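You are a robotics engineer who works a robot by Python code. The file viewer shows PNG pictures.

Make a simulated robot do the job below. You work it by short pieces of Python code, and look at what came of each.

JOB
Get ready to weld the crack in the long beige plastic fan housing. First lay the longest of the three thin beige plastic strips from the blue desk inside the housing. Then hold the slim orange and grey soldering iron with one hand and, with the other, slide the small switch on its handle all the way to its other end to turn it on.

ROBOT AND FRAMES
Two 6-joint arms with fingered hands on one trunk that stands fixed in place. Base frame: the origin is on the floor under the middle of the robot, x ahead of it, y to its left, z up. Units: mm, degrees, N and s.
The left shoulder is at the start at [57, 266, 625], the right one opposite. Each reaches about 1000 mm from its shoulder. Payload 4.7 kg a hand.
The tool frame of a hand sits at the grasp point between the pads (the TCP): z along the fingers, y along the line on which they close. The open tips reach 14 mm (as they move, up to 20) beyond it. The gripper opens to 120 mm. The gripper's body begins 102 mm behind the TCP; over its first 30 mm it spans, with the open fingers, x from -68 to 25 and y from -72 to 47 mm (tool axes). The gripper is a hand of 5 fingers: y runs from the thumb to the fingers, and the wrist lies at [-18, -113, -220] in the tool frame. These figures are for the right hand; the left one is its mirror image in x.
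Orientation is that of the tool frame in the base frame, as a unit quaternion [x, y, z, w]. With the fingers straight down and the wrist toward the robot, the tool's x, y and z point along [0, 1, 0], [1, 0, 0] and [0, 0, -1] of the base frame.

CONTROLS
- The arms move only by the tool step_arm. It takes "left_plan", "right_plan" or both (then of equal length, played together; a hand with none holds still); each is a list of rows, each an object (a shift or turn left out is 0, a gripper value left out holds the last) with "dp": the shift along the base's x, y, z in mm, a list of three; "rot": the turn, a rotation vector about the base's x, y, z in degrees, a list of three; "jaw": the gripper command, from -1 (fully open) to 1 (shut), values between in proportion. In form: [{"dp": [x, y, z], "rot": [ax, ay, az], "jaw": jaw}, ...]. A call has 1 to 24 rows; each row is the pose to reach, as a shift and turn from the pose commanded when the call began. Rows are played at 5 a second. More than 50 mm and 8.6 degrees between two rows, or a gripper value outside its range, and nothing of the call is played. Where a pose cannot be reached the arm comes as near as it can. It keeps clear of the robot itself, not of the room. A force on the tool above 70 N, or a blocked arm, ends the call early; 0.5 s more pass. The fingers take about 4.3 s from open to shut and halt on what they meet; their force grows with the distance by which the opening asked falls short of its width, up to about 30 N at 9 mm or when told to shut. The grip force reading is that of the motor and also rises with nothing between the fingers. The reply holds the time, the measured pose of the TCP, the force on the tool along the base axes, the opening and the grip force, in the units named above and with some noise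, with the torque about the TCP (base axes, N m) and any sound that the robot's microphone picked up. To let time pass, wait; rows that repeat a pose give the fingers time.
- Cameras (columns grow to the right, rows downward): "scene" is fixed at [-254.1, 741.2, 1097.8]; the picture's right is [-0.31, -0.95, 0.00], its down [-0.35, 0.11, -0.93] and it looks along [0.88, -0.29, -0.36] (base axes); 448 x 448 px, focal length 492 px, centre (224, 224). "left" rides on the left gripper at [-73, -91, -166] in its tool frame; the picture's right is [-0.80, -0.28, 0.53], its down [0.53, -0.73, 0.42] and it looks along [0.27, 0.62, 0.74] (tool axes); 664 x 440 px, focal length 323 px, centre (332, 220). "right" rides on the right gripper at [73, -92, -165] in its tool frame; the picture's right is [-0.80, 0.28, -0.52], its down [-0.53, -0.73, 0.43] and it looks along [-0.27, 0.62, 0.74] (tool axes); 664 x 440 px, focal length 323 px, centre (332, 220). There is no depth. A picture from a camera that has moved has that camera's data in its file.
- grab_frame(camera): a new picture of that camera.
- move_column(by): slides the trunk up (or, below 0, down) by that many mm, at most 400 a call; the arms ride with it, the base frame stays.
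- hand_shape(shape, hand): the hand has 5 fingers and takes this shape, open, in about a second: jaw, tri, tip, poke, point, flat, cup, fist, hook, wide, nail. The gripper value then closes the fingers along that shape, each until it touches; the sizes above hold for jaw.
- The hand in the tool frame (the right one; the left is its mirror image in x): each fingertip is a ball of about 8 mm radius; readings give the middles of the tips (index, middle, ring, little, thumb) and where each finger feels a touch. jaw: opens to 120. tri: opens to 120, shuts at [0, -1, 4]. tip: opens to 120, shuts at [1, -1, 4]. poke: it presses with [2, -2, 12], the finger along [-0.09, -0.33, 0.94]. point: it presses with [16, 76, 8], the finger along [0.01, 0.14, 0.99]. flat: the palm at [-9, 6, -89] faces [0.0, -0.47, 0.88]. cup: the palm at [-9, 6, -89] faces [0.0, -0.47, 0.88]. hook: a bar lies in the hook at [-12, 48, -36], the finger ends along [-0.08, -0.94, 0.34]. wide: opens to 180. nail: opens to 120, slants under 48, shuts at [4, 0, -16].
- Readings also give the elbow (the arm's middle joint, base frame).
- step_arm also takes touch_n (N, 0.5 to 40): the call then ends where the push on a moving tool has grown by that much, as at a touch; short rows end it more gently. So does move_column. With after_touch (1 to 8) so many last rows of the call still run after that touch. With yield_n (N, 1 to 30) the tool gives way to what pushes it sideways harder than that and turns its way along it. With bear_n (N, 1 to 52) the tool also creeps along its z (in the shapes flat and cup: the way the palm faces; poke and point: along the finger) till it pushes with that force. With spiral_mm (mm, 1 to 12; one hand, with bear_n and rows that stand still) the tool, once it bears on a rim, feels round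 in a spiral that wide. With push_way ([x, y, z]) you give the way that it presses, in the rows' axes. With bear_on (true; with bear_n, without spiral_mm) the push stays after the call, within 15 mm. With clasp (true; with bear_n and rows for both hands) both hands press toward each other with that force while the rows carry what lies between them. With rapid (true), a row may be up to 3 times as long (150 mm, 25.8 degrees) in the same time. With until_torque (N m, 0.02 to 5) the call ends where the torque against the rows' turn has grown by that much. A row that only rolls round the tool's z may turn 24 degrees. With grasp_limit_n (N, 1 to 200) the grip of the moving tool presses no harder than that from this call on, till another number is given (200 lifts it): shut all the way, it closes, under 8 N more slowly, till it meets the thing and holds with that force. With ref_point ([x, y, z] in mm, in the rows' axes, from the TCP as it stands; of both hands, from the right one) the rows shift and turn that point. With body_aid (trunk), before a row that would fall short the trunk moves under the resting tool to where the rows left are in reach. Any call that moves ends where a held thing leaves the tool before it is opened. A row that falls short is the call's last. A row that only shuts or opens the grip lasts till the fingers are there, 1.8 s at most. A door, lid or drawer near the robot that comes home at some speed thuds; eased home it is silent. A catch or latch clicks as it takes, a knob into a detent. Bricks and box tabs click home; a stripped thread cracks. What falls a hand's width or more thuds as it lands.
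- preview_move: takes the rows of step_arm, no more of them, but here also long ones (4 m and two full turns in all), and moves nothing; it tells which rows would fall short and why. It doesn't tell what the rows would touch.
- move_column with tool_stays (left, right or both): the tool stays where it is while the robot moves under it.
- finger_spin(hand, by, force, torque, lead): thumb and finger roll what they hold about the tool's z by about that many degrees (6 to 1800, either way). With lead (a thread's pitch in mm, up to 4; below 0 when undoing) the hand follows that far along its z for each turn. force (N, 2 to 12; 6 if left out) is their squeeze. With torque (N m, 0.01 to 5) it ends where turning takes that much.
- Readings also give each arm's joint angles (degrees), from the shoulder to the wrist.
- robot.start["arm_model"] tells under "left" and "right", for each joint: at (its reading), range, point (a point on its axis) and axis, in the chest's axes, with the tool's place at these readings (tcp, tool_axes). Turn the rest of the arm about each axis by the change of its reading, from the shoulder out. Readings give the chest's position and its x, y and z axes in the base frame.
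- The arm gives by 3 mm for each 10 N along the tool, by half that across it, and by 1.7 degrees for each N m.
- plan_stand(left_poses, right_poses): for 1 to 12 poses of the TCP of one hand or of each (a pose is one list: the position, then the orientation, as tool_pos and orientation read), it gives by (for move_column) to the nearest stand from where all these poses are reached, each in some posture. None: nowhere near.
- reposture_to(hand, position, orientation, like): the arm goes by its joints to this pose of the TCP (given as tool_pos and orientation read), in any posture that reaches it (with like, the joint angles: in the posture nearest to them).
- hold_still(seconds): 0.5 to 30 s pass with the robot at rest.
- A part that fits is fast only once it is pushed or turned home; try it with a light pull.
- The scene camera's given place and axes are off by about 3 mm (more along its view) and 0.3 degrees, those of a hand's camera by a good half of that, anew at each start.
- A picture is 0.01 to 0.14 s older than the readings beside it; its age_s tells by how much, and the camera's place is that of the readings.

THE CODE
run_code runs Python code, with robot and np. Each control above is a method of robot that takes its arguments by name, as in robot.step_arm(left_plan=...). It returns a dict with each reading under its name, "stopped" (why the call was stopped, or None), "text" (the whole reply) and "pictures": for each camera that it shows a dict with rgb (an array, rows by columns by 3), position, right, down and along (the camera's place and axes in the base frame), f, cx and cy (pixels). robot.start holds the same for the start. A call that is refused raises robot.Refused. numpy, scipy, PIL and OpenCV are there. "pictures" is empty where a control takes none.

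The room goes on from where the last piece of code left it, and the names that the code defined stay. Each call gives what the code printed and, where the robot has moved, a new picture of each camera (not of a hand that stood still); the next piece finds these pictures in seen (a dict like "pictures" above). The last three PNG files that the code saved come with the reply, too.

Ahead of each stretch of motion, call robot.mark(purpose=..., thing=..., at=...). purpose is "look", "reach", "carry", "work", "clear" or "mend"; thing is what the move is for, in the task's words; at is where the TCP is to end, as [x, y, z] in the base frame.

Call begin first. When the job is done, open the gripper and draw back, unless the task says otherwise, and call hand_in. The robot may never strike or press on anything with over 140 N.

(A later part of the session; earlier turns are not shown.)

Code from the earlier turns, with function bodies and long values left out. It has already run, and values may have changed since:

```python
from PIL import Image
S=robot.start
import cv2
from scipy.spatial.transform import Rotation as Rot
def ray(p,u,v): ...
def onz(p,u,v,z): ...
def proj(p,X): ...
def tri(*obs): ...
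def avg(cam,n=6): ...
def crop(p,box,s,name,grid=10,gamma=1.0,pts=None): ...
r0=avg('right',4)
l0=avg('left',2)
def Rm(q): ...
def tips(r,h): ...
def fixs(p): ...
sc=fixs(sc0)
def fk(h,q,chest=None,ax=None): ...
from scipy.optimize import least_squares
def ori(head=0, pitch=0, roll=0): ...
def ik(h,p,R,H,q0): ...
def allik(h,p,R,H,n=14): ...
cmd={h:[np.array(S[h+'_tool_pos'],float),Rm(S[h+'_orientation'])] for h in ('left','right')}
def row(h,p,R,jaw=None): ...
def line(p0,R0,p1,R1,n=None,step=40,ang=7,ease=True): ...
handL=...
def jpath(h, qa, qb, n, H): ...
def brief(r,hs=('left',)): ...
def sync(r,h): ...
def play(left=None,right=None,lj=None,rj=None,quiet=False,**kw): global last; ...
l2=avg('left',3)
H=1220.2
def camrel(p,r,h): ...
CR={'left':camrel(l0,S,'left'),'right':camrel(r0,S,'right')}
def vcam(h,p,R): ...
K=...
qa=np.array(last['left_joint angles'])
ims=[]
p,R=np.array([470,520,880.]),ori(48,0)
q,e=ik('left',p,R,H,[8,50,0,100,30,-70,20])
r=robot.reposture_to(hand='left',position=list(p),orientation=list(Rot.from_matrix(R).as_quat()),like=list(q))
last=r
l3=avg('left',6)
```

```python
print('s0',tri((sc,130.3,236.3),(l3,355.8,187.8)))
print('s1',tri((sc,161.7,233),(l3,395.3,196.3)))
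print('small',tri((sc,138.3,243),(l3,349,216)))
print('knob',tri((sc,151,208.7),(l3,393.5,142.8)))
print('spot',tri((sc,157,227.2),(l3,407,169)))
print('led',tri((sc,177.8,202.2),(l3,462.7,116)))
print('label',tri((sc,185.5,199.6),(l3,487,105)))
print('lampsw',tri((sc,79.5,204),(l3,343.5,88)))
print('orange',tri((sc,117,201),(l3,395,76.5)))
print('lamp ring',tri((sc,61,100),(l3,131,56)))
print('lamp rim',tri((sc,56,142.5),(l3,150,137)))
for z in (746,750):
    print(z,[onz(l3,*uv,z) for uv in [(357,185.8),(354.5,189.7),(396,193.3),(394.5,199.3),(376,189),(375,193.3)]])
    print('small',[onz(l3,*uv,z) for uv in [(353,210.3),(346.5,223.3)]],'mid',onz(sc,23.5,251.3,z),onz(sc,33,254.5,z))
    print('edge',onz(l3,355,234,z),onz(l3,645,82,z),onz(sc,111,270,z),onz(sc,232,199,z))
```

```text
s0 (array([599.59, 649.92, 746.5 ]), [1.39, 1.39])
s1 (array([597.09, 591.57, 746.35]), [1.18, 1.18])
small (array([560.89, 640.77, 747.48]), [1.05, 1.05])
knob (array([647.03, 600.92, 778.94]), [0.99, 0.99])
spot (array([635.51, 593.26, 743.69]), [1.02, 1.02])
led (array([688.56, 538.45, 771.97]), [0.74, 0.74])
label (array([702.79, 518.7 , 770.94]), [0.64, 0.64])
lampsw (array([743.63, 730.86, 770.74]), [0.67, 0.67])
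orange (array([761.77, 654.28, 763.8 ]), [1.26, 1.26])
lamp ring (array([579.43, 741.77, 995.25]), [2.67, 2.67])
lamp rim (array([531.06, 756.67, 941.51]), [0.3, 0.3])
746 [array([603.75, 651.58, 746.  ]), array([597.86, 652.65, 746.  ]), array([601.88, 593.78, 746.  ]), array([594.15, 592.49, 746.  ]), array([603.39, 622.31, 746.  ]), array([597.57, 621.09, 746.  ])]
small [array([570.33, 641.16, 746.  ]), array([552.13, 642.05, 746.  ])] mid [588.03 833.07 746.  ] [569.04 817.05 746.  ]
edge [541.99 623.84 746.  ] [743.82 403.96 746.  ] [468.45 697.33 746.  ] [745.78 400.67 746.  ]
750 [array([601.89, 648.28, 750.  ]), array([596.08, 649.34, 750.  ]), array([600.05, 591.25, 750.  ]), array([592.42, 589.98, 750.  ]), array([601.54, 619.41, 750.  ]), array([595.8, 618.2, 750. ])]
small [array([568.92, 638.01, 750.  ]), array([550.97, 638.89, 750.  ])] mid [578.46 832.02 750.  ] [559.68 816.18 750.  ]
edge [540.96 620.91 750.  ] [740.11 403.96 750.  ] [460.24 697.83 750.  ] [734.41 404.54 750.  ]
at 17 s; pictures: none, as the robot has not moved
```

```python
from scipy.spatial import cKDTree
rimS=np.array([(11,138),(20,127),(35,123),(50,122),(70,124.5),(85,131),(97,141),(100.5,148),(95,156),(80,162),(65,163),(45,160.5),(30,155),(17,147)])
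rimL=np.array([(77,148),(90,154),(110,156.5),(140,156),(224,131)])
def circ(x,n=720):
    a=np.array([x[3],x[4],1]);a/=np.linalg.norm(a);u=np.cross(a,[0,1,0]);u/=np.linalg.norm(u);v=np.cross(a,u);t=np.linspace(0,2*np.pi,n)
    return x[:3]+x[5]*(np.outer(np.cos(t),u)+np.outer(np.sin(t),v)),a
def f(x):
    C,_=circ(x,3000);return np.r_[cKDTree(proj(sc,C)).query(rimS)[0],cKDTree(proj(l3,C)).query(rimL)[0]]
s=least_squares(f,[535,756,940,0.7,-0.1,66],diff_step=1e-3,x_scale=[1,1,1,.02,.02,1]);print(s.x,s.fun)
LX=s.x;C,la=circ(LX,40)
lamp=np.vstack([circ(np.r_[LX[:3]+la*h,LX[3:5],rr],60)[0] for h,rr in [(0,LX[5]),(15,LX[5]-2),(30,LX[5]-7),(45,LX[5]-15),(62,40),(80,40),(100,35),(130,33)]])
crop(l3,(0,0,330,220),3,'b.png',grid=0,pts=lamp)
def top(p,z,x0,x1,y0,y1,s,name,pts=None):
    xs=x1-(np.arange(int((x1-x0)*s))+.5)/s;ys=y1-(np.arange(int((y1-y0)*s))+.5)/s
    G=np.stack(np.meshgrid(xs,ys,indexing='ij')+[np.full((len(xs),len(ys)),z)] if isinstance(np.meshgrid(xs,ys),list) else list(np.meshgrid(xs,ys,indexing='ij'))+[np.full((len(xs),len(ys)),z)],-1)
    uv=(proj(p,G)-.5).astype(np.float32);a=cv2.remap(p['rgb'],uv[...,0],uv[...,1],cv2.INTER_CUBIC)
    for x in range(int(np.ceil(x0/20)*20),int(x1),20):
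        cv2.putText(a,str(x),(2,int((x1-x)*s)+4),0,.4,(255,255,0),1)
        for y in range(int(np.ceil(y0/20)*20),int(y1),20): cv2.circle(a,(int((y1-y)*s),int((x1-x)*s)),1,(255,255,0),-1)
    for y in range(int(np.ceil(y0/20)*20),int(y1),20): cv2.putText(a,str(y),(int((y1-y)*s)-12,12),0,.4,(255,255,0),1)
    if pts is not None:
        for q in pts: cv2.circle(a,(int((y1-q[1])*s),int((x1-q[0])*s)),3,(255,0,255),1)
    Image.fromarray(a).save(name)
top(sc,748,340,680,580,860,3.5,'a.png')
print(C[::4])
```

```text
[536.73 756.01 938.19   0.85  -0.22  64.43] [0.01 1.1  1.39 0.9  0.24 0.97 1.09 0.52 0.17 0.23 0.03 0.22 0.89 0.78
 2.36 0.7  0.84 0.54 0.64]
[[487.73 756.01 980.02]
 [493.47 717.83 966.84]
 [516.56 694.96 942.17]
 [547.73 696.58 915.89]
 [574.5  722.04 898.57]
 [586.11 761.13 897.13]
 [577.92 798.16 912.16]
 [553.2  818.29 937.64]
 [521.88 813.44 963.33]
 [496.51 785.55 978.94]]
at 17 s; pictures: b.png, a.png
```

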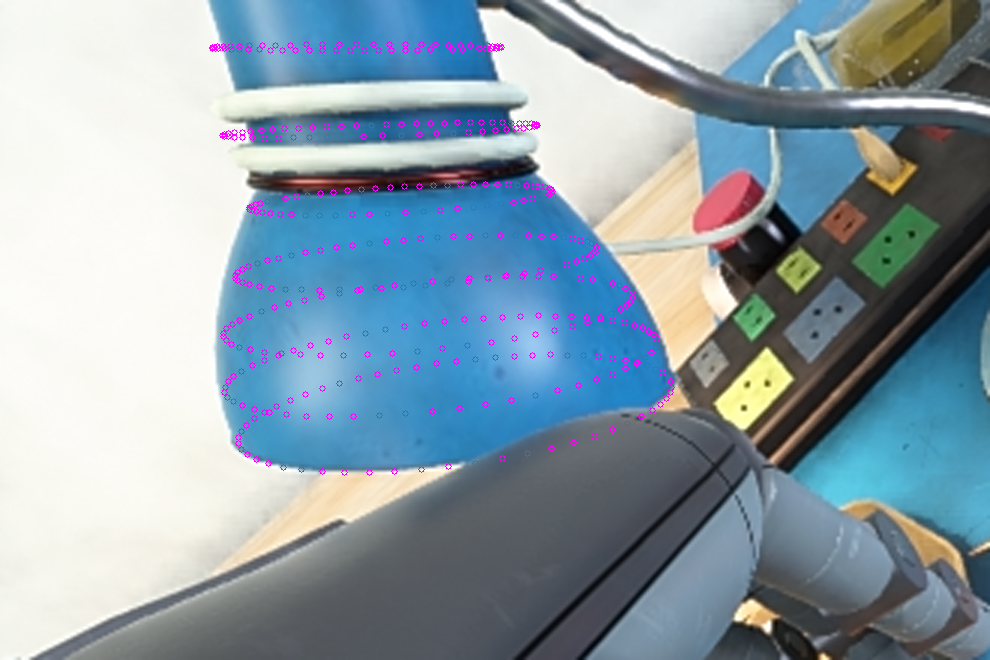

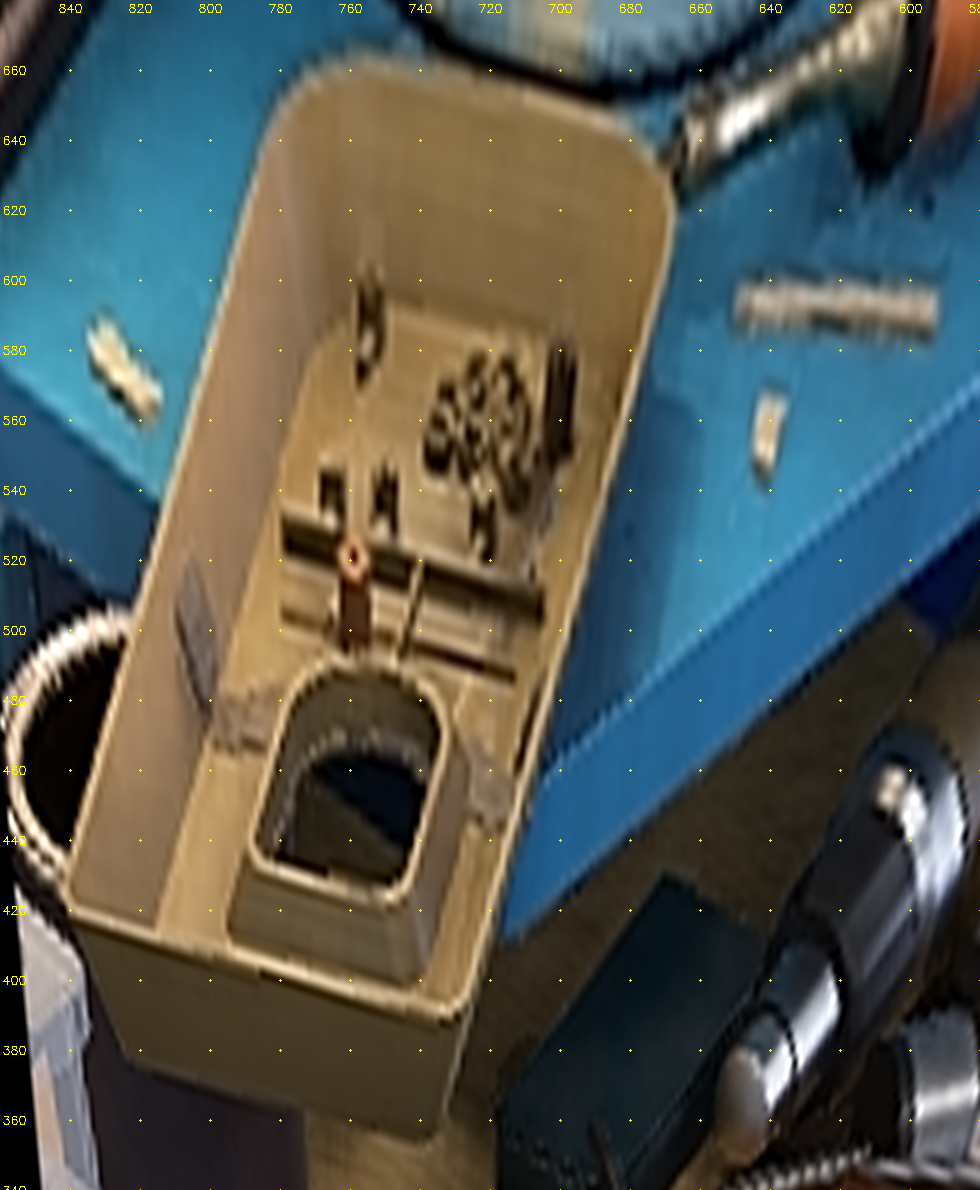

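```python
LT=cKDTree(lamp)
def spheres(h,p,R,q=None):
    m=1 if h=='left' else -1
    q,e=ik(h,np.array(p,float),R,H,last[h+'_joint angles'] if q is None else q)
    _,_,P,A=fk(h,q,[1.3,.9,H])
    out=[]
    for x in (-10,10,30,50):
        for y,z,rr in [(25,-100,20),(-5,-112,22),(-35,-128,24),(38,-75,12),(38,-50,11),(25,-25,10)]: out.append(np.r_[p+R@[m*x,y,z],rr])
    for x,y,z,rr in [(18,-60,-150,34),(18,-80,-176,38),(-5,-45,-95,24),(-5,-40,-65,20),(-2,-25,-35,13),(-73,-91,-166,25),(-60,-105,-185,25),(-30,-90,-180,20)]: out.append(np.r_[p+R@[m*x,y,z],rr])
    for k in (-22,0,22): out.append(np.r_[P[5]+A[5]*k,42])
    for s in np.linspace(0,1,8): out.append(np.r_[P[5]+(P[4]-P[5])*s,42])
    out.append(np.r_[P[3],75])
    return np.array(out),q,e
def lampclear(p,R):
    s,q,e=spheres('left',np.array(p,float),R);d=LT.query(s[:,:3])[0]-s[:,3];return round(d.min(),1),int(d.argmin()),q
for p,R,n in [((600,620,740),ori(-3),'0'),((600,616,740),ori(0,0,8),'8'),((600,616,740),ori(0,0,12),'12'),((600,616,790),ori(0,0,8),'8 up'),((600,616,790),ori(0,0,0),'0 up'),
  ((505,740,745),ori(-13),'place ribs'),((505,740,790),ori(-13),'above ribs'),((490,680,790),ori(-10),'via'),((540,640,790),ori(-5,0,5),'via0'),((560,740,750),ori(-13),'far'),((385,775,745),ori(-13),'near'),((555,760,750),ori(75),'far75'),((440,800,750),ori(75),'chan')]:
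    print(n,lampclear(p,R))
r=robot.hand_shape(shape='nail',hand='left');last=r;print(r['text'])
```

```text
0 (np.float64(-0.9), 32, array([  9.33,  50.81,   0.  ,  81.06,  55.51, -56.71,  -8.57]))
8 (np.float64(36.5), 32, array([  8.5 ,  48.08,   0.  ,  87.41,  40.27, -59.55,  -0.37]))
12 (np.float64(48.2), 20, array([  8.37,  46.73,   0.  ,  89.35,  34.56, -60.94,   0.42]))
8 up (np.float64(24.8), 20, array([  9.14,  52.57,   0.  ,  92.34,  42.95, -63.88,   3.44]))
0 up (np.float64(8.6), 20, array([  9.29,  54.75,   0.  ,  87.82,  54.11, -60.77,   1.11]))
place ribs (np.float64(39.9), 34, array([  0.76,  63.18,   0.  ,  67.98,  89.18, -51.35, -42.94]))
above ribs (np.float64(22.0), 0, array([ -0.93,  68.06,   0.  ,  72.81,  91.26, -51.79, -38.21]))
via (np.float64(19.0), 12, array([ -7.93,  68.96,   0.  ,  88.56,  80.74, -46.42, -18.93]))
via0 (np.float64(-1.6), 19, array([ -0.58,  61.33,   0.  ,  94.55,  57.42, -54.67,  -1.62]))
far (np.float64(-15.2), 34, array([ 11.04,  59.51,   0.  ,  59.38,  83.83, -56.06, -44.8 ]))
near (np.float64(134.9), 0, array([-18.75,  71.91,   0.  ,  73.35, 110.95, -41.43, -55.33]))
far75 (np.float64(-25.0), 25, array([ 12.94,  50.86,   0.  ,  76.67,  15.28, -80.55,  70.21]))
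chan (np.float64(14.5), 29, array([ -5.14,  61.97,   0.  ,  87.35,  25.98, -73.9 ,  78.34]))
time_s: 17.9
left_tool_pos: [470.4, 519.9, 879.9]
left_orientation: [0.357, 0.934, -0.001, -0.001]
left_ft_force: [0.3, 0.2, -1.0]
left_ft_torque: [0.01, -0.02, 0.02]
left_width: 118.2
left_grasp_force: 0.0
left_shape: nail
left_fingertips: [[-1.0, 67.4, 4.7], [10.8, -4.7, -54.4], [30.1, -8.9, -62.3], [43.5, -11.1, -66.1], [-0.4, -70.2, 1.8]]
left_joint angles: [3.9, 53.1, 0.0, 132.6, 23.9, -109.2, 70.6]
left_elbow: [125.3, 609.8, 967.1]
right_tool_pos: [710.6, 22.1, 1511.2]
right_orientation: [0.707, 0.707, 0.0, 0.0]
right_ft_force: [-0.3, -0.1, 0.0]
right_ft_torque: [0.01, -0.02, 0.0]
right_width: 119.8
right_grasp_force: 0.0
right_shape: jaw
right_fingertips: [[6.7, 67.4, 3.8], [-13.2, 68.0, 5.2], [-33.1, 68.5, 0.1], [-51.1, 67.9, -22.4], [0.1, -68.8, 2.9]]
right_joint angles: [122.4, 8.9, 0.0, 32.8, 13.9, -114.3, 24.8]
right_elbow: [429.6, -123.3, 1481.3]
trunk travel left (down, up): [-698.0, 242.0]
chest position: [3.8, 2.4, 1221.0]
chest axes: [[1.0, 0.0, -0.0037], [0.0, 1.0, -0.0024], [0.0037, 0.0024, 1.0]]
at 18 s; pictures: scene
```

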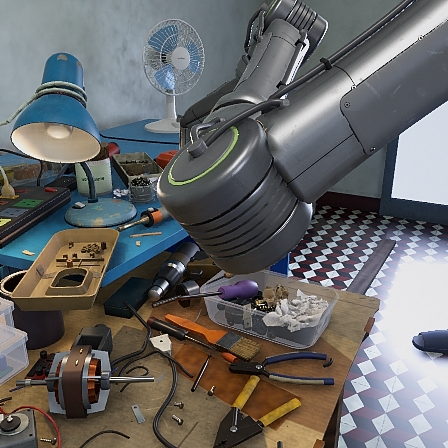

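```python
cmd['left']=[np.array([470,520,880.]),ori(48,0)]
RS=ori(-2,0,8)
pl=line(*cmd['left'],(597,615,772),RS,n=19)
print([lampclear(*a)[0] for a in pl])
assert min(lampclear(*a)[0] for a in pl)>20
robot.mark(purpose='reach',thing='longest thin beige plastic strip',at=[600,624,740])
r=play(left=pl,lj=1-2*18/120)
print(r['left_fingertips'],tips(r,'left'))
l4=avg('left',6);r4=r
crop(l4,(260,130,560,400),4,'a.png',grid=20,pts=list(tips(r,'left')[[0,4]])+[(600.8,652,746),(598,593,746)])
```

```text
[np.float64(109.9), np.float64(103.2), np.float64(96.2), np.float64(89.1), np.float64(82.1), np.float64(75.6), np.float64(70.0), np.float64(64.3), np.float64(58.9), np.float64(54.7), np.float64(51.7), np.float64(50.1), np.float64(47.7), np.float64(44.7), np.float64(39.8), np.float64(35.1), np.float64(31.7), np.float64(29.6), np.float64(28.1)]
t 22.9 stopped None chest [4.3, 2.7, 1221.0]
left pos [597.8, 614.7, 772.1] q [0.715, 0.695, 0.05, -0.048] F [-1.6, -0.9, 0.3] T [-0.01, 0.02, -0.01] w 18.6 g 0.1 J [7.9, 51.9, 0.0, 92.2, 43.3, -61.8, 1.2]
[[-3.0, 18.4, -14.6], [9.6, -4.9, -56.0], [30.4, -9.1, -66.8], [42.4, -10.3, -74.0], [-2.8, -17.7, -17.3]] [[616.04 609.19 786.16]
 [592.9  616.6  828.89]
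 [589.24 635.82 842.46]
 [588.34 646.74 851.25]
 [579.95 610.04 788.83]]
at 23 s; pictures: scene, left, a.png
```

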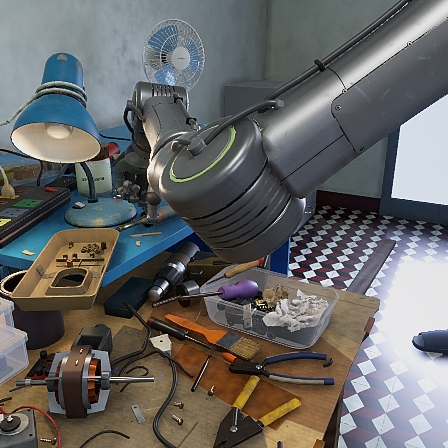

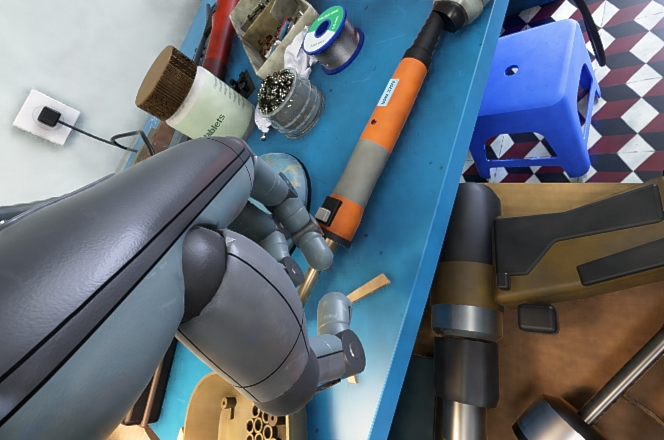

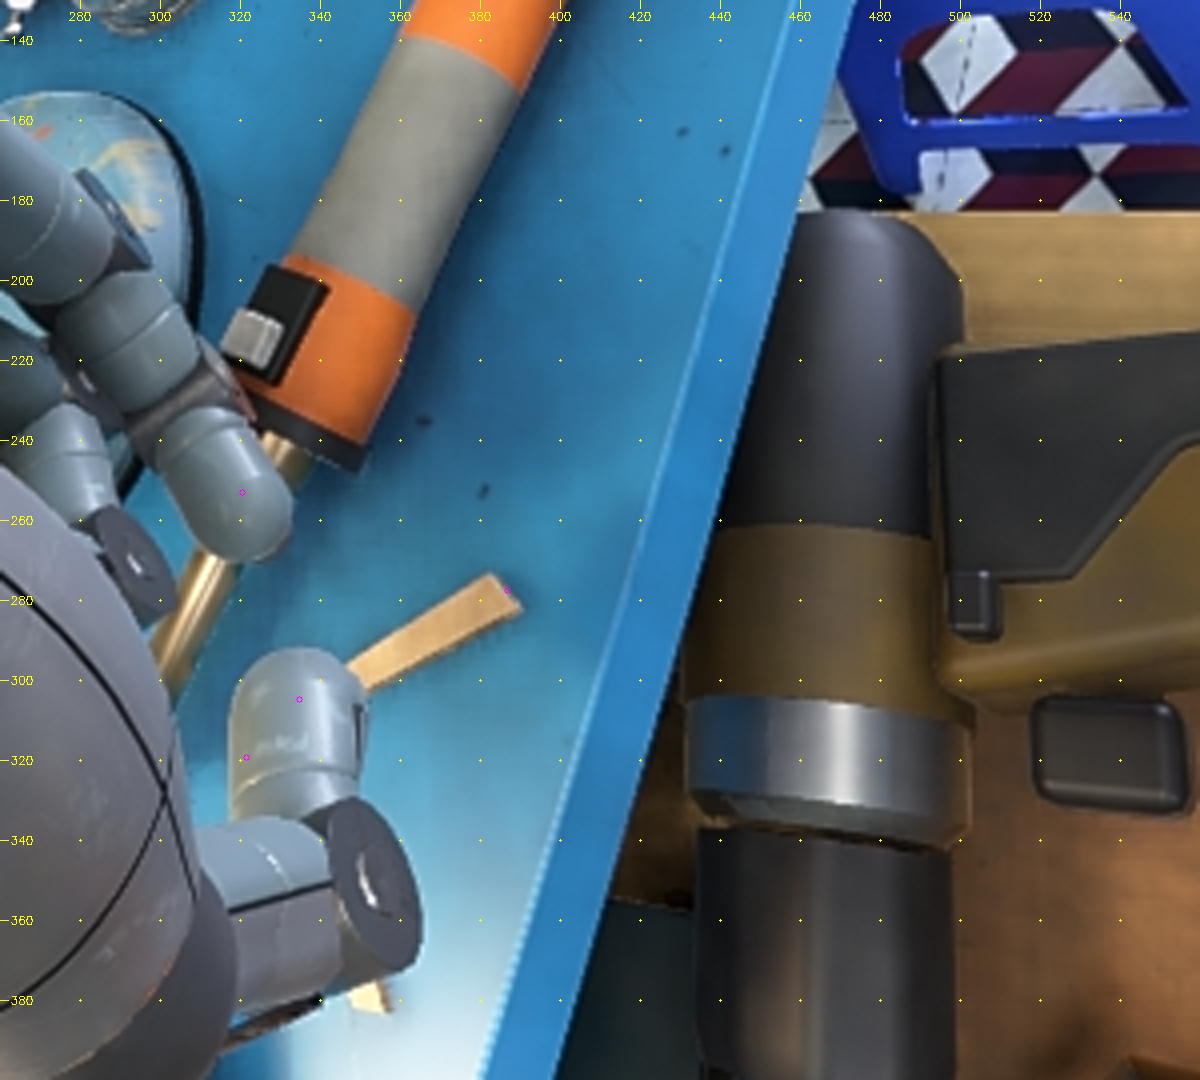

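```python
print('spot1',tri((l3,407,169),(l4,366,235.3)))
print('spot2',tri((l3,404.5,183.7),(l4,381,252.6)))
print('spot3',tri((l3,467.7,163.5),(l4,430.7,163)))
print('c1',tri((l3,396,193.3),(l4,383,273)))
print('c2',tri((l3,394.7,199.3),(l4,390.7,282.5)))
print('knob',tri((l3,393.3,142.5),(l4,323,213.5)))
print('led',tri((l3,462.7,116),(l4,374,122)))
print([onz(l4,*uv,746.5) for uv in [(383,273),(390.7,282.5),(346.5,296),(352,303)]])
crop(l4,(300,180,400,310),9,'a.png')
s4=avg('scene',6);s4=fixs(s4)
crop(s4,(110,150,190,255),10,'b.png',pts=tips(r4,'left')[[0,4]])
crop(l4,(160,340,340,440),6,'c.png')
```

```text
spot1 (array([635.05, 593.03, 745.77]), [0.02, 0.02])
spot2 (array([616.13, 588.95, 745.1 ]), [0.16, 0.16])
spot3 (array([650.13, 527.71, 744.01]), [0.25, 0.25])
c1 (array([601.9 , 593.65, 746.42]), [0.2, 0.2])
c2 (array([594.02, 592.22, 745.82]), [0.24, 0.24])
knob (array([647.11, 601.19, 779.96]), [0.48, 0.48])
led (array([688.8 , 538.96, 772.64]), [0.13, 0.13])
[array([602.07, 593.72, 746.5 ]), array([593.42, 591.85, 746.5 ]), array([604.06, 625.62, 746.5 ]), array([597.29, 623.55, 746.5 ])]
at 23 s; pictures: a.png, b.png, c.png
```

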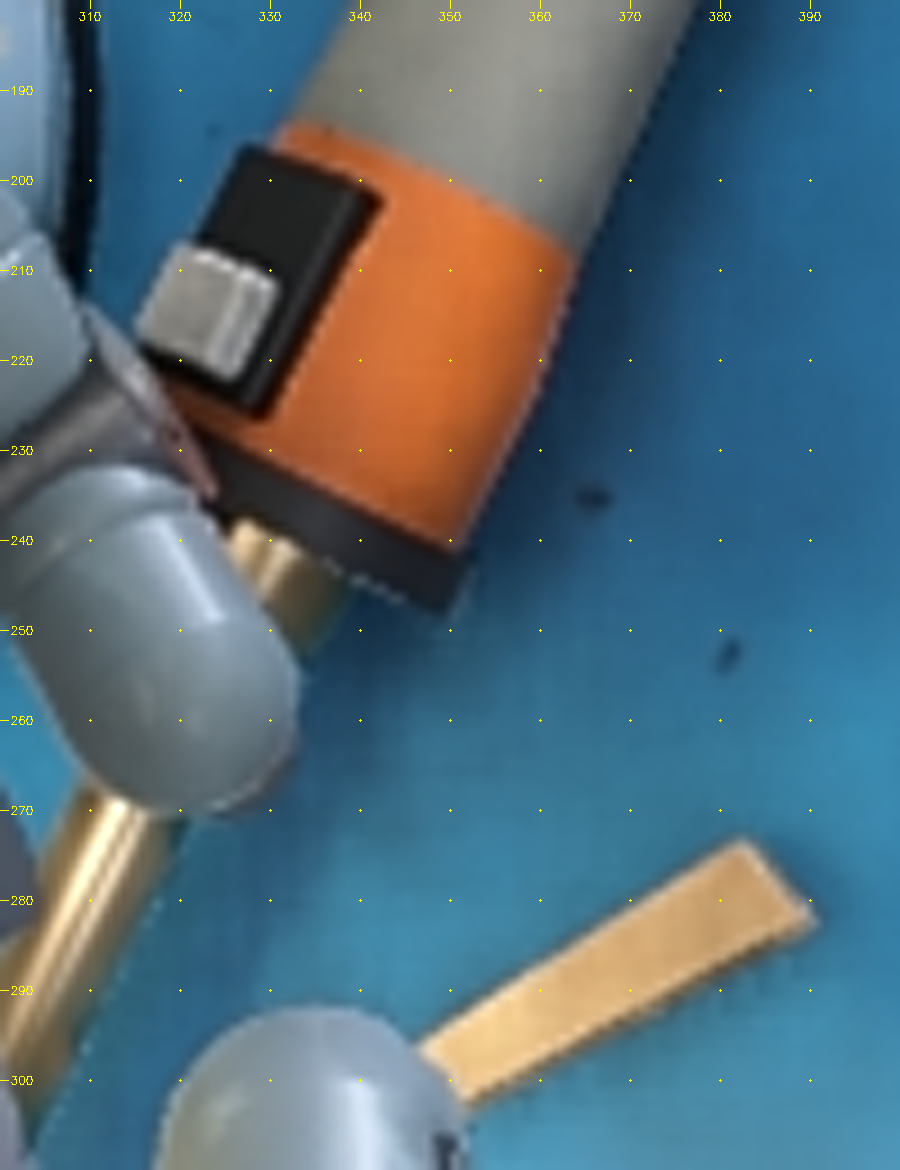

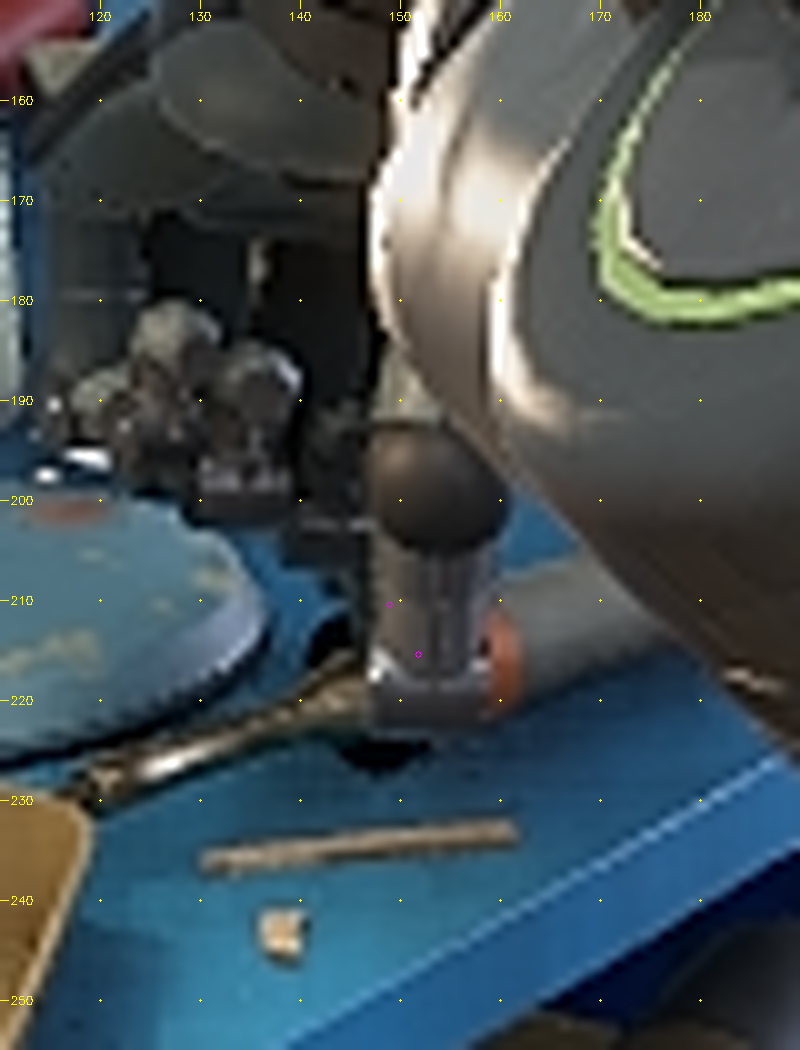

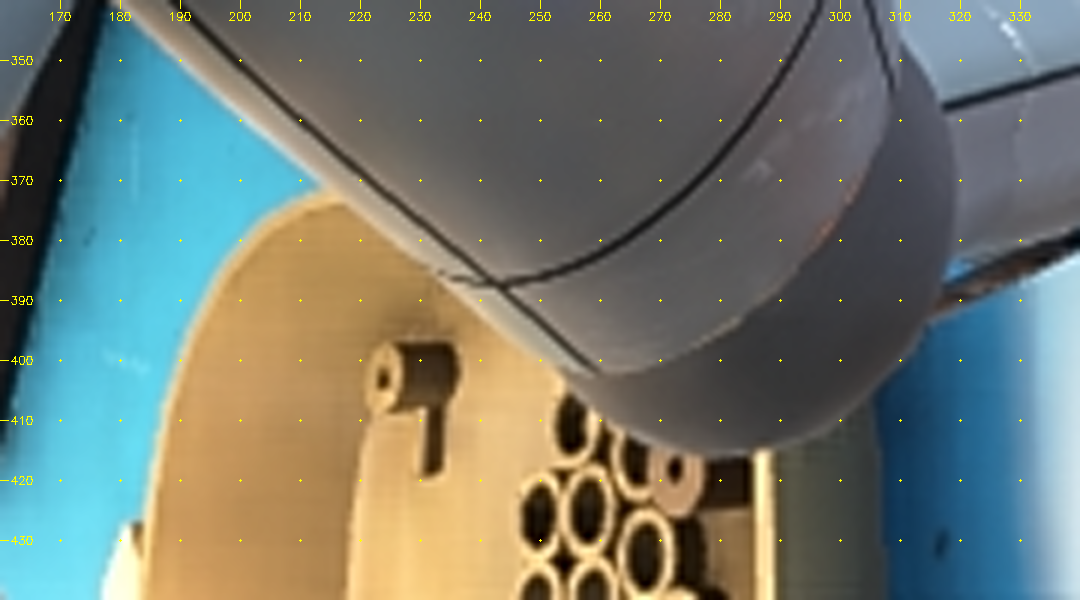

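```python
def on_toolx(h,u,v,x):
    c=vcam(h,np.zeros(3),np.eye(3));o,d=ray(c,u,v);return o+d*(x-o[0])/d[0]
for x in (-10,-12,-14): print(x,'DIP',on_toolx('left',316.5,224,x),'PIP',on_toolx('left',288.5,184.5,x),'thumbIP',on_toolx('left',353.5,350,x))
print('balls',on_toolx('left',320,256.5,-3),on_toolx('left',334,309,-3),on_toolx('left',334,309,-4))
# iron axis: heading from knob and led, fitted radii
kn=np.array([647.1,601.1,779.8]);led=np.array([688.8,539,772.6])
ia=(led-kn)*[1,1,0];ia/=np.linalg.norm(ia);print(ia,np.degrees(np.arctan2(ia[1],ia[0])))
def axdist(p,u,v,A,a):
    o,d=ray(p,u,v);n=np.cross(a,d);n/=np.linalg.norm(n);dist=(o-A)@n
    s=np.linalg.lstsq(np.c_[a,-d],o-A,rcond=None)[0][0];return round(s,1),round(dist,1)
for zc in (759,760,761):
    A=np.array([647.1,601.1,zc]);print(zc)
    print(' l3 collar',axdist(l3,384.5,143.3,A,ia),axdist(l3,395,168.6,A,ia),'orange end',axdist(l3,408.5,135,A,ia),axdist(l3,416.7,156.5,A,ia),'grey end',axdist(l3,448,117.5,A,ia),axdist(l3,456,139.6,A,ia),'rear',axdist(l3,517.5,89,A,ia),axdist(l3,525,108.4,A,ia),'barrel',axdist(l3,358,165.3,A,ia),axdist(l3,361,172,A,ia),'tip',axdist(l3,323,185,A,ia))
    print(' l4 collar',axdist(l4,349,248,A,ia),'orange end',axdist(l4,332.5,193.5,A,ia),axdist(l4,364,209,A,ia),'grey end',axdist(l4,360,139,A,ia),axdist(l4,390,153,A,ia),'barrel',axdist(l4,303,283,A,ia),axdist(l4,312.5,288,A,ia))
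    print(' sc collar',axdist(sc,146,210.8,A,ia),axdist(sc,149,226.7,A,ia),'grey end',axdist(sc,173,203.3,A,ia),axdist(sc,177.3,214,A,ia),'rear',axdist(sc,195,196.6,A,ia),axdist(sc,199,205.5,A,ia),'barrel',axdist(sc,121,228.5,A,ia))
```

```text
-10 DIP [-10.    33.25 -21.88] PIP [-10.    53.88 -43.23] thumbIP [-10.   -47.14 -27.82]
-12 DIP [-12.    29.21 -26.49] PIP [-12.    49.18 -47.16] thumbIP [-12.   -48.59 -32.25]
-14 DIP [-14.    25.18 -31.11] PIP [-14.    44.48 -51.09] thumbIP [-14.   -50.04 -36.68]
balls [ -3.    14.81 -16.44] [ -3.   -21.06 -19.74] [ -4.   -22.09 -21.85]
[ 0.56 -0.83 -0.  ] -56.11873480938549
759
 l3 collar (np.float64(-12.4), np.float64(18.7)) (np.float64(-12.6), np.float64(-13.6)) orange end (np.float64(16.3), np.float64(15.5)) (np.float64(15.5), np.float64(-10.7)) grey end (np.float64(61.3), np.float64(14.5)) (np.float64(60.6), np.float64(-11.0)) rear (np.float64(129.9), np.float64(10.7)) (np.float64(130.1), np.float64(-10.0)) barrel (np.float64(-52.8), np.float64(8.3)) (np.float64(-52.8), np.float64(-0.7)) tip (np.float64(-106.7), np.float64(4.2))
 l4 collar (np.float64(-13.5), np.float64(-12.4)) orange end (np.float64(17.2), np.float64(15.1)) (np.float64(16.7), np.float64(-10.4)) grey end (np.float64(62.4), np.float64(14.0)) (np.float64(62.4), np.float64(-10.3)) barrel (np.float64(-50.1), np.float64(6.8)) (np.float64(-50.4), np.float64(-0.9))
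 sc collar (np.float64(-5.6), np.float64(16.5)) (np.float64(-13.0), np.float64(-14.3)) grey end (np.float64(67.7), np.float64(12.1)) (np.float64(68.1), np.float64(-11.6)) rear (np.float64(134.4), np.float64(9.3)) (np.float64(136.0), np.float64(-11.7)) barrel (np.float64(-75.4), np.float64(1.6))
760
 l3 collar (np.float64(-12.2), np.float64(18.0)) (np.float64(-12.5), np.float64(-14.2)) orange end (np.float64(16.4), np.float64(14.8)) (np.float64(15.6), np.float64(-11.4)) grey end (np.float64(61.3), np.float64(13.8)) (np.float64(60.6), np.float64(-11.6)) rear (np.float64(129.7), np.float64(10.1)) (np.float64(130.0), np.float64(-10.7)) barrel (np.float64(-52.6), np.float64(7.7)) (np.float64(-52.5), np.float64(-1.4)) tip (np.float64(-106.4), np.float64(3.5))
 l4 collar (np.float64(-13.5), np.float64(-13.1)) orange end (np.float64(17.1), np.float64(14.4)) (np.float64(16.6), np.float64(-11.0)) grey end (np.float64(62.2), np.float64(13.3)) (np.float64(62.1), np.float64(-11.0)) barrel (np.float64(-50.0), np.float64(6.1)) (np.float64(-50.3), np.float64(-1.6))
 sc collar (np.float64(-6.0), np.float64(15.6)) (np.float64(-13.4), np.float64(-15.2)) grey end (np.float64(67.3), np.float64(11.2)) (np.float64(67.6), np.float64(-12.4)) rear (np.float64(134.0), np.float64(8.4)) (np.float64(135.5), np.float64(-12.6)) barrel (np.float64(-75.7), np.float64(0.7))
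761
 l3 collar (np.float64(-12.1), np.float64(17.3)) (np.float64(-12.3), np.float64(-14.8)) orange end (np.float64(16.4), np.float64(14.1)) (np.float64(15.7), np.float64(-12.0)) grey end (np.float64(61.3), np.float64(13.1)) (np.float64(60.6), np.float64(-12.3)) rear (np.float64(129.6), np.float64(9.4)) (np.float64(129.8), np.float64(-11.3)) barrel (np.float64(-52.4), np.float64(7.0)) (np.float64(-52.3), np.float64(-2.0)) tip (np.float64(-106.1), np.float64(2.8))
 l4 collar (np.float64(-13.5), np.float64(-13.7)) orange end (np.float64(17.0), np.float64(13.7)) (np.float64(16.5), np.float64(-11.7)) grey end (np.float64(61.9), np.float64(12.5)) (np.float64(61.9), np.float64(-11.7)) barrel (np.float64(-49.9), np.float64(5.4)) (np.float64(-50.2), np.float64(-2.2))
 sc collar (np.float64(-6.4), np.float64(14.7)) (np.float64(-13.8), np.float64(-16.1)) grey end (np.float64(66.9), np.float64(10.3)) (np.float64(67.2), np.float64(-13.3)) rear (np.float64(133.5), np.float64(7.5)) (np.float64(135.1), np.float64(-13.5)) barrel (np.float64(-76.0), np.float64(-0.2))
at 23 s; pictures: none, as the robot has not moved
```

```python
IA=np.array([647.9,601.6,760.7]);ih=np.radians(-57.2);ia=np.array([np.cos(ih),np.sin(ih),-0.008]);inn=np.array([-np.sin(ih),np.cos(ih),0])
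prof=[(-106,0.5),(-82,2),(-81,4.5),(-30,4.3),(-14,8),(-13.5,8),(-13.5,12),(-13.5,15.5),(-9,15.5),(5,14.5),(16,13),(62,12.3),(130,10.3),(138,10),(139,8),(175,7)]
ss=[];
for (a,b),(c,d) in zip(prof[:-1],prof[1:]):
    n=int(max(abs(c-a),abs(d-b))+1);ss+=[(a+(c-a)*k/n,b+(d-b)*k/n) for k in range(n)]
th=np.linspace(0,2*np.pi,72,endpoint=False)
ironL=np.array([[s,r*np.cos(t),r*np.sin(t)] for s,r in ss for t in th]+[[a,b,c] for a in np.linspace(-4,4,5) for b in np.linspace(-3.5,3.5,5) for c in (16,19.5)])
ironW=IA+ironL@np.array([ia,inn,[0,0,1]]);IT=cKDTree(ironW)
def fingerpts(w):
    d=(w-18.6)/2
    B=np.array([-3,18.4+d,-14.6]);D=np.array([-3,30.5+d,-25.5]);P=np.array([-3,50+d*0.7,-46.5])
    return np.array([B+(D-B)*s for s in np.linspace(0,1,6)]+[D+(P-D)*s for s in np.linspace(0,1,8)])
def stripx(y): return np.interp(y,[593,624,652],[597.8,600.7,600.9])
for w in (16,12):
  for y in (600,606,612,622,635):
    o=[]
    for hd,ro in ((-4,8),(-15,12),(-25,15),(-35,20),(-45,25)):
        R=ori(hd,0,ro);c=np.array([stripx(y),y,753.5]);p=c-R@[-3,0,-15]
        o.append((round(IT.query(p+fingerpts(w)@R.T)[0].min()-8.5,1),float(lampclear(p,R)[0])))
    print(w,y,[(float(a),b) for a,b in o])
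```

```text
16 600 [(-5.2, 39.4), (0.2, 32.2), (5.8, 23.3), (11.6, 21.0), (15.4, 18.7)]
16 606 [(-8.0, 33.7), (-3.6, 26.6), (1.8, 17.9), (7.5, 15.9), (11.8, 14.2)]
16 612 [(-8.1, 28.0), (-7.3, 21.1), (-2.1, 12.6), (3.5, 10.8), (8.2, 9.9)]
16 622 [(-7.3, 18.8), (-8.1, 12.0), (-7.9, 3.8), (-2.7, 2.8), (2.8, 3.6)]
16 635 [(-7.3, 7.2), (-8.0, 0.9), (-6.1, -6.2), (-5.2, -5.6), (-0.3, -2.4)]
12 600 [(-4.0, 39.4), (1.2, 32.2), (6.7, 23.3), (12.2, 21.0), (15.8, 18.7)]
12 606 [(-7.5, 33.7), (-2.6, 26.6), (2.7, 17.9), (8.1, 15.9), (12.2, 14.2)]
12 612 [(-7.9, 28.0), (-6.2, 21.1), (-1.3, 12.6), (4.2, 10.8), (8.7, 9.9)]
12 622 [(-6.1, 18.8), (-7.9, 12.0), (-6.9, 3.8), (-1.7, 2.8), (3.6, 3.6)]
12 635 [(-8.2, 7.2), (-7.2, 0.9), (-5.8, -6.2), (-4.2, -5.6), (0.9, -2.4)]
at 23 s; pictures: none, as the robot has not moved
```

```python
Bi=np.array([-3,18.4,-14.6])
for hd,ro in ((-2,8),(-4,8),(-8,10)):
  for y in (608,613,618,623):
    R=ori(hd,0,ro);p=np.array([stripx(y)+3,y,754.5])-R@Bi
    c=np.array([stripx(y)-17,y-3,753.5]);p2=c-R@[-3,0,-15]
    print(hd,ro,y,'drag',p,round(IT.query(p+fingerpts(18.6)@R.T)[0].min()-8.5,1),lampclear(p,R)[0],lampclear(p+[-17,-3,0],R)[0],' pinch',round(IT.query(p2+fingerpts(18.6)@R.T)[0].min()-8.5,1),lampclear(p2,R)[0])
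```

```text
-2 8 608 drag [583.99 613.64 740.46] 0.2 41.0 45.0  pinch 1.8 44.8
-2 8 613 drag [584.46 618.64 740.46] -0.5 36.8 41.1  pinch -0.3 40.5
-2 8 618 drag [584.92 623.64 740.46] 0.5 32.3 37.5  pinch -0.6 35.9
-2 8 623 drag [585.39 628.64 740.46] 2.8 27.9 34.0  pinch 0.9 31.5
-4 8 608 drag [584.2  614.27 740.46] 0.5 37.2 43.3  pinch 2.6 41.5
-4 8 613 drag [584.66 619.27 740.46] -0.5 32.7 39.6  pinch 0.2 36.9
-4 8 618 drag [585.13 624.27 740.46] 0.3 28.3 36.0  pinch -0.6 32.5
-4 8 623 drag [585.6  629.27 740.46] 2.4 24.0 32.6  pinch 0.4 28.1
-8 10 608 drag [584.75 616.   740.64] 1.5 35.6 42.7  pinch 4.6 40.9
-8 10 613 drag [585.21 621.   740.64] -0.2 31.1 38.9  pinch 2.0 36.4
-8 10 618 drag [585.68 626.   740.64] -0.2 26.7 35.2  pinch -0.1 32.0
-8 10 623 drag [586.15 631.   740.64] 1.3 22.5 31.7  pinch -0.4 27.6
at 23 s; pictures: none, as the robot has not moved
```

```python
def bez(ps,R0,R1,n):
    ps=np.array(ps,float);rv=Rot.from_matrix(R1@R0.T).as_rotvec();out=[]
    for i in range(1,n+1):
        s=i/n;s=0.6*s+0.4*(3*s*s-2*s**3);q=ps.copy()
        while len(q)>1:q=q[:-1]*(1-s)+q[1:]*s
        out.append((q[0],Rot.from_rotvec(rv*s).as_matrix()@R0))
    return out
Rd=ori(-4,0,10)
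pd=np.array([602.8,629,754.5])-Rd@Bi
pl=bez([cmd['left'][0],pd+[0,0,30],pd+[0,0,7]],RS,Rd,6)
for p,R in pl+[(pd,Rd)]: print(p,round(IT.query(p+fingerpts(18.6)@R.T)[0].min()-8.5,1),lampclear(p,R)[0])
robot.mark(purpose='reach',thing='longest thin beige plastic strip',at=[float(x) for x in pd])
r=play(left=pl)
l5=avg('left',3)
r=play(left=line(*cmd['left'],pd+[0,0,-3],Rd,n=10,ease=False),touch_n=2.5)
print(r['text']);print(tips(r,'left')[[0,4]])
l6=avg('left',4);s6=fixs(avg('scene',4))
crop(l6,(260,180,460,380),5,'a.png',grid=20,pts=list(tips(r,'left')[[0,4]]))
crop(s6,(105,185,190,255),10,'b.png',pts=tips(r,'left')[[0,4]])
```

```text
[594.05 620.03 771.28] 14.7 23.1
[590.73 625.69 769.18] 16.6 18.1
[587.87 630.57 765.23] 16.4 15.2
[585.95 633.85 759.62] 12.8 15.3
[585.03 635.41 753.24] 8.9 17.8
[584.83 635.76 747.64] 5.5 21.3
[584.83 635.76 740.64] 1.7 25.8
t 24.6 stopped None chest [5.4, 3.3, 1220.9]
left pos [585.5, 636.3, 747.0] q [0.728, 0.68, 0.063, -0.059] F [-0.4, -1.2, -0.9] T [-0.01, -0.03, -0.01] w 17.8 g 0.0 J [5.8, 51.8, 0.0, 89.1, 44.4, -57.3, -4.4]
t 26.8 stopped stopped in row 9 (left hand): the force on the tool changed by as much as was asked; the commanded pose now lies on the row's line, as far along as the tool got chest [5.0, 3.0, 1220.9]
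left pos [585.1, 635.0, 744.3] q [0.728, 0.68, 0.063, -0.059] F [1.0, 0.5, 1.4] T [-0.04, 0.01, 0.01] w 18.4 g 0.0 J [5.7, 51.5, 0.0, 88.8, 44.1, -56.9, -4.6]
time_s: 26.8
left_tool_pos: [585.1, 635.0, 744.3]
left_orientation: [0.728, 0.68, 0.063, -0.059]
left_ft_force: [1.0, 0.5, 1.4]
left_ft_torque: [-0.04, 0.01, 0.01]
left_width: 18.4
left_grasp_force: 0.0
left_shape: nail
left_fingertips: [[-3.0, 18.4, -14.6], [9.6, -4.9, -56.0], [30.4, -9.1, -66.8], [42.4, -10.3, -74.0], [-2.8, -17.7, -17.3]]
left_touch: [[-8.1, 12.8, -5.5], -, -, -, -]
left_joint angles: [5.7, 51.5, 0.0, 88.8, 44.1, -56.9, -4.6]
left_elbow: [139.8, 599.1, 959.1]
right_tool_pos: [711.5, 23.0, 1510.8]
right_orientation: [0.707, 0.707, 0.0, 0.0]
right_ft_force: [0.4, 0.1, 0.1]
right_ft_torque: [0.01, -0.01, 0.0]
right_width: 119.8
right_grasp_force: 0.0
right_shape: jaw
right_fingertips: [[6.7, 67.4, 3.8], [-13.2, 68.0, 5.2], [-33.1, 68.5, 0.1], [-51.1, 67.9, -22.4], [0.1, -68.8, 2.9]]
right_joint angles: [122.4, 8.9, 0.0, 32.9, 13.9, -114.4, 24.8]
right_elbow: [427.2, -122.2, 1476.5]
left joints allow a turn about the tool's z of: [140.0, -130.0]
trunk travel left (down, up): [-698.0, 242.0]
chest position: [5.0, 3.0, 1220.9]
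chest axes: [[1.0, 0.0, -0.0039], [0.0, 1.0, -0.0026], [0.0039, 0.0026, 1.0]]
stopped in row 9 (left hand): the force on the tool changed by as much as was asked; the commanded pose now lies on the row's line, as far along as the tool got
[[603.09 628.29 758.16]
 [567.05 630.48 760.86]]
at 27 s; pictures: scene, left, a.png, b.png
```

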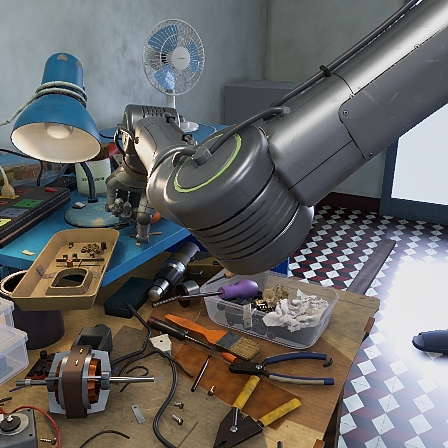

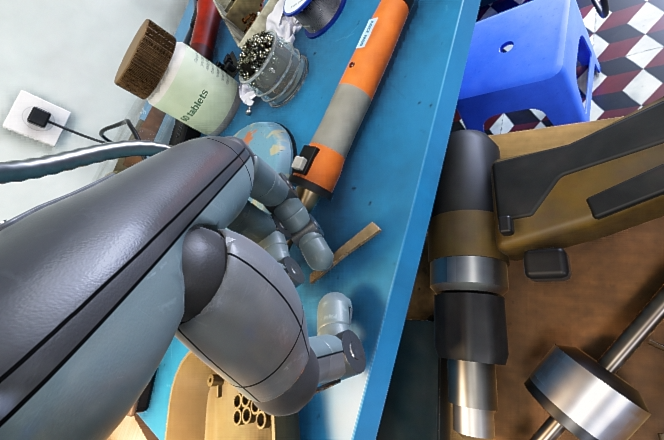

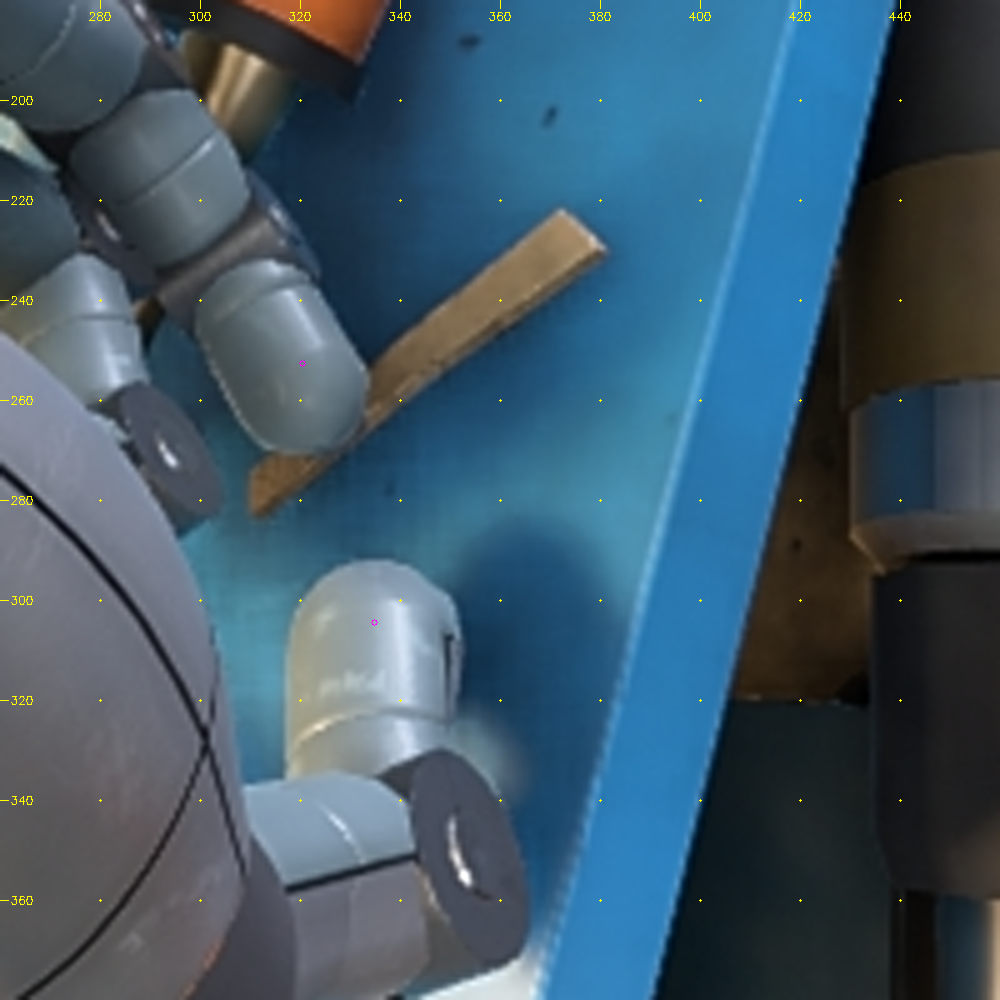

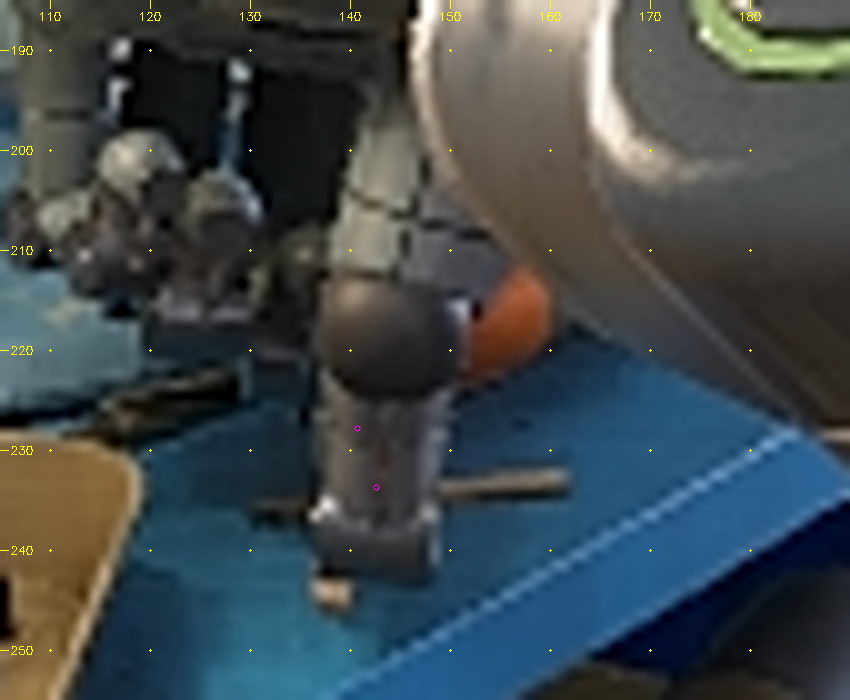

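```python
r6=r
def touches(r,h):
    return [None if t is None or isinstance(t,str) else np.array(r[h+'_tool_pos'])+Rm(r[h+'_orientation'])@np.array(t) for t in r.get(h+'_touch',[])]
print(r.get('left_touch'))
T=np.array(r['left_tool_pos'])+Rm(r['left_orientation'])@[-8.1,12.8,-5.5];print(T)
c=vcam('left',np.zeros(3),np.eye(3));c['rgb']=l6['rgb']
crop(c,(290,225,370,330),11,'a.png',pts=[(-8.1,12.8,-5.5),(-3,12.8,-5.5),(2,12.8,-5.5),(-3,18.4,-14.6),(-2.8,-17.7,-17.3)])
print('c1',tri((l3,396,193.3),(l4,383,273),(l6,372.5,221.5)),'c2',tri((l3,394.7,199.3),(l4,390.7,282.5),(l6,381.3,229.7)))
print('spot1',tri((l3,407,169),(l4,366,235.3),(l6,354,188.3)),'spot2',tri((l3,404.5,183.7),(l4,381,252.6),(l6,370,203.2)))
for n,p in (('3',l3),('5',l5),('6',l6)): top(p,746.5,560,640,580,670,5,'t%s.png'%n)
Image.fromarray(np.hstack([np.array(Image.open('t%s.png'%n)) for n in '356'])).save('b.png')
g=[robot.grab_frame(camera='left') for i in range(3)];print(g[0].keys(),g[0]['text'][:600])
```

```text
[[-8.1, 12.8, -5.5], None, None, None, None]
[597.26 625.22 748.32]
c1 (array([600.61, 592.2 , 749.46]), [0.54, 0.39, 0.46]) c2 (array([592.76, 590.67, 748.78]), [0.28, 0.57, 0.29])
spot1 (array([634.81, 592.83, 746.22]), [0.05, 0.1, 0.09]) spot2 (array([615.91, 588.77, 745.73]), [0.33, 0.04, 0.29])
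dict_keys(['stopped', 'text', 'taken', 'pictures']) taken
at 27 s; pictures: t5.png, t6.png, b.png
```

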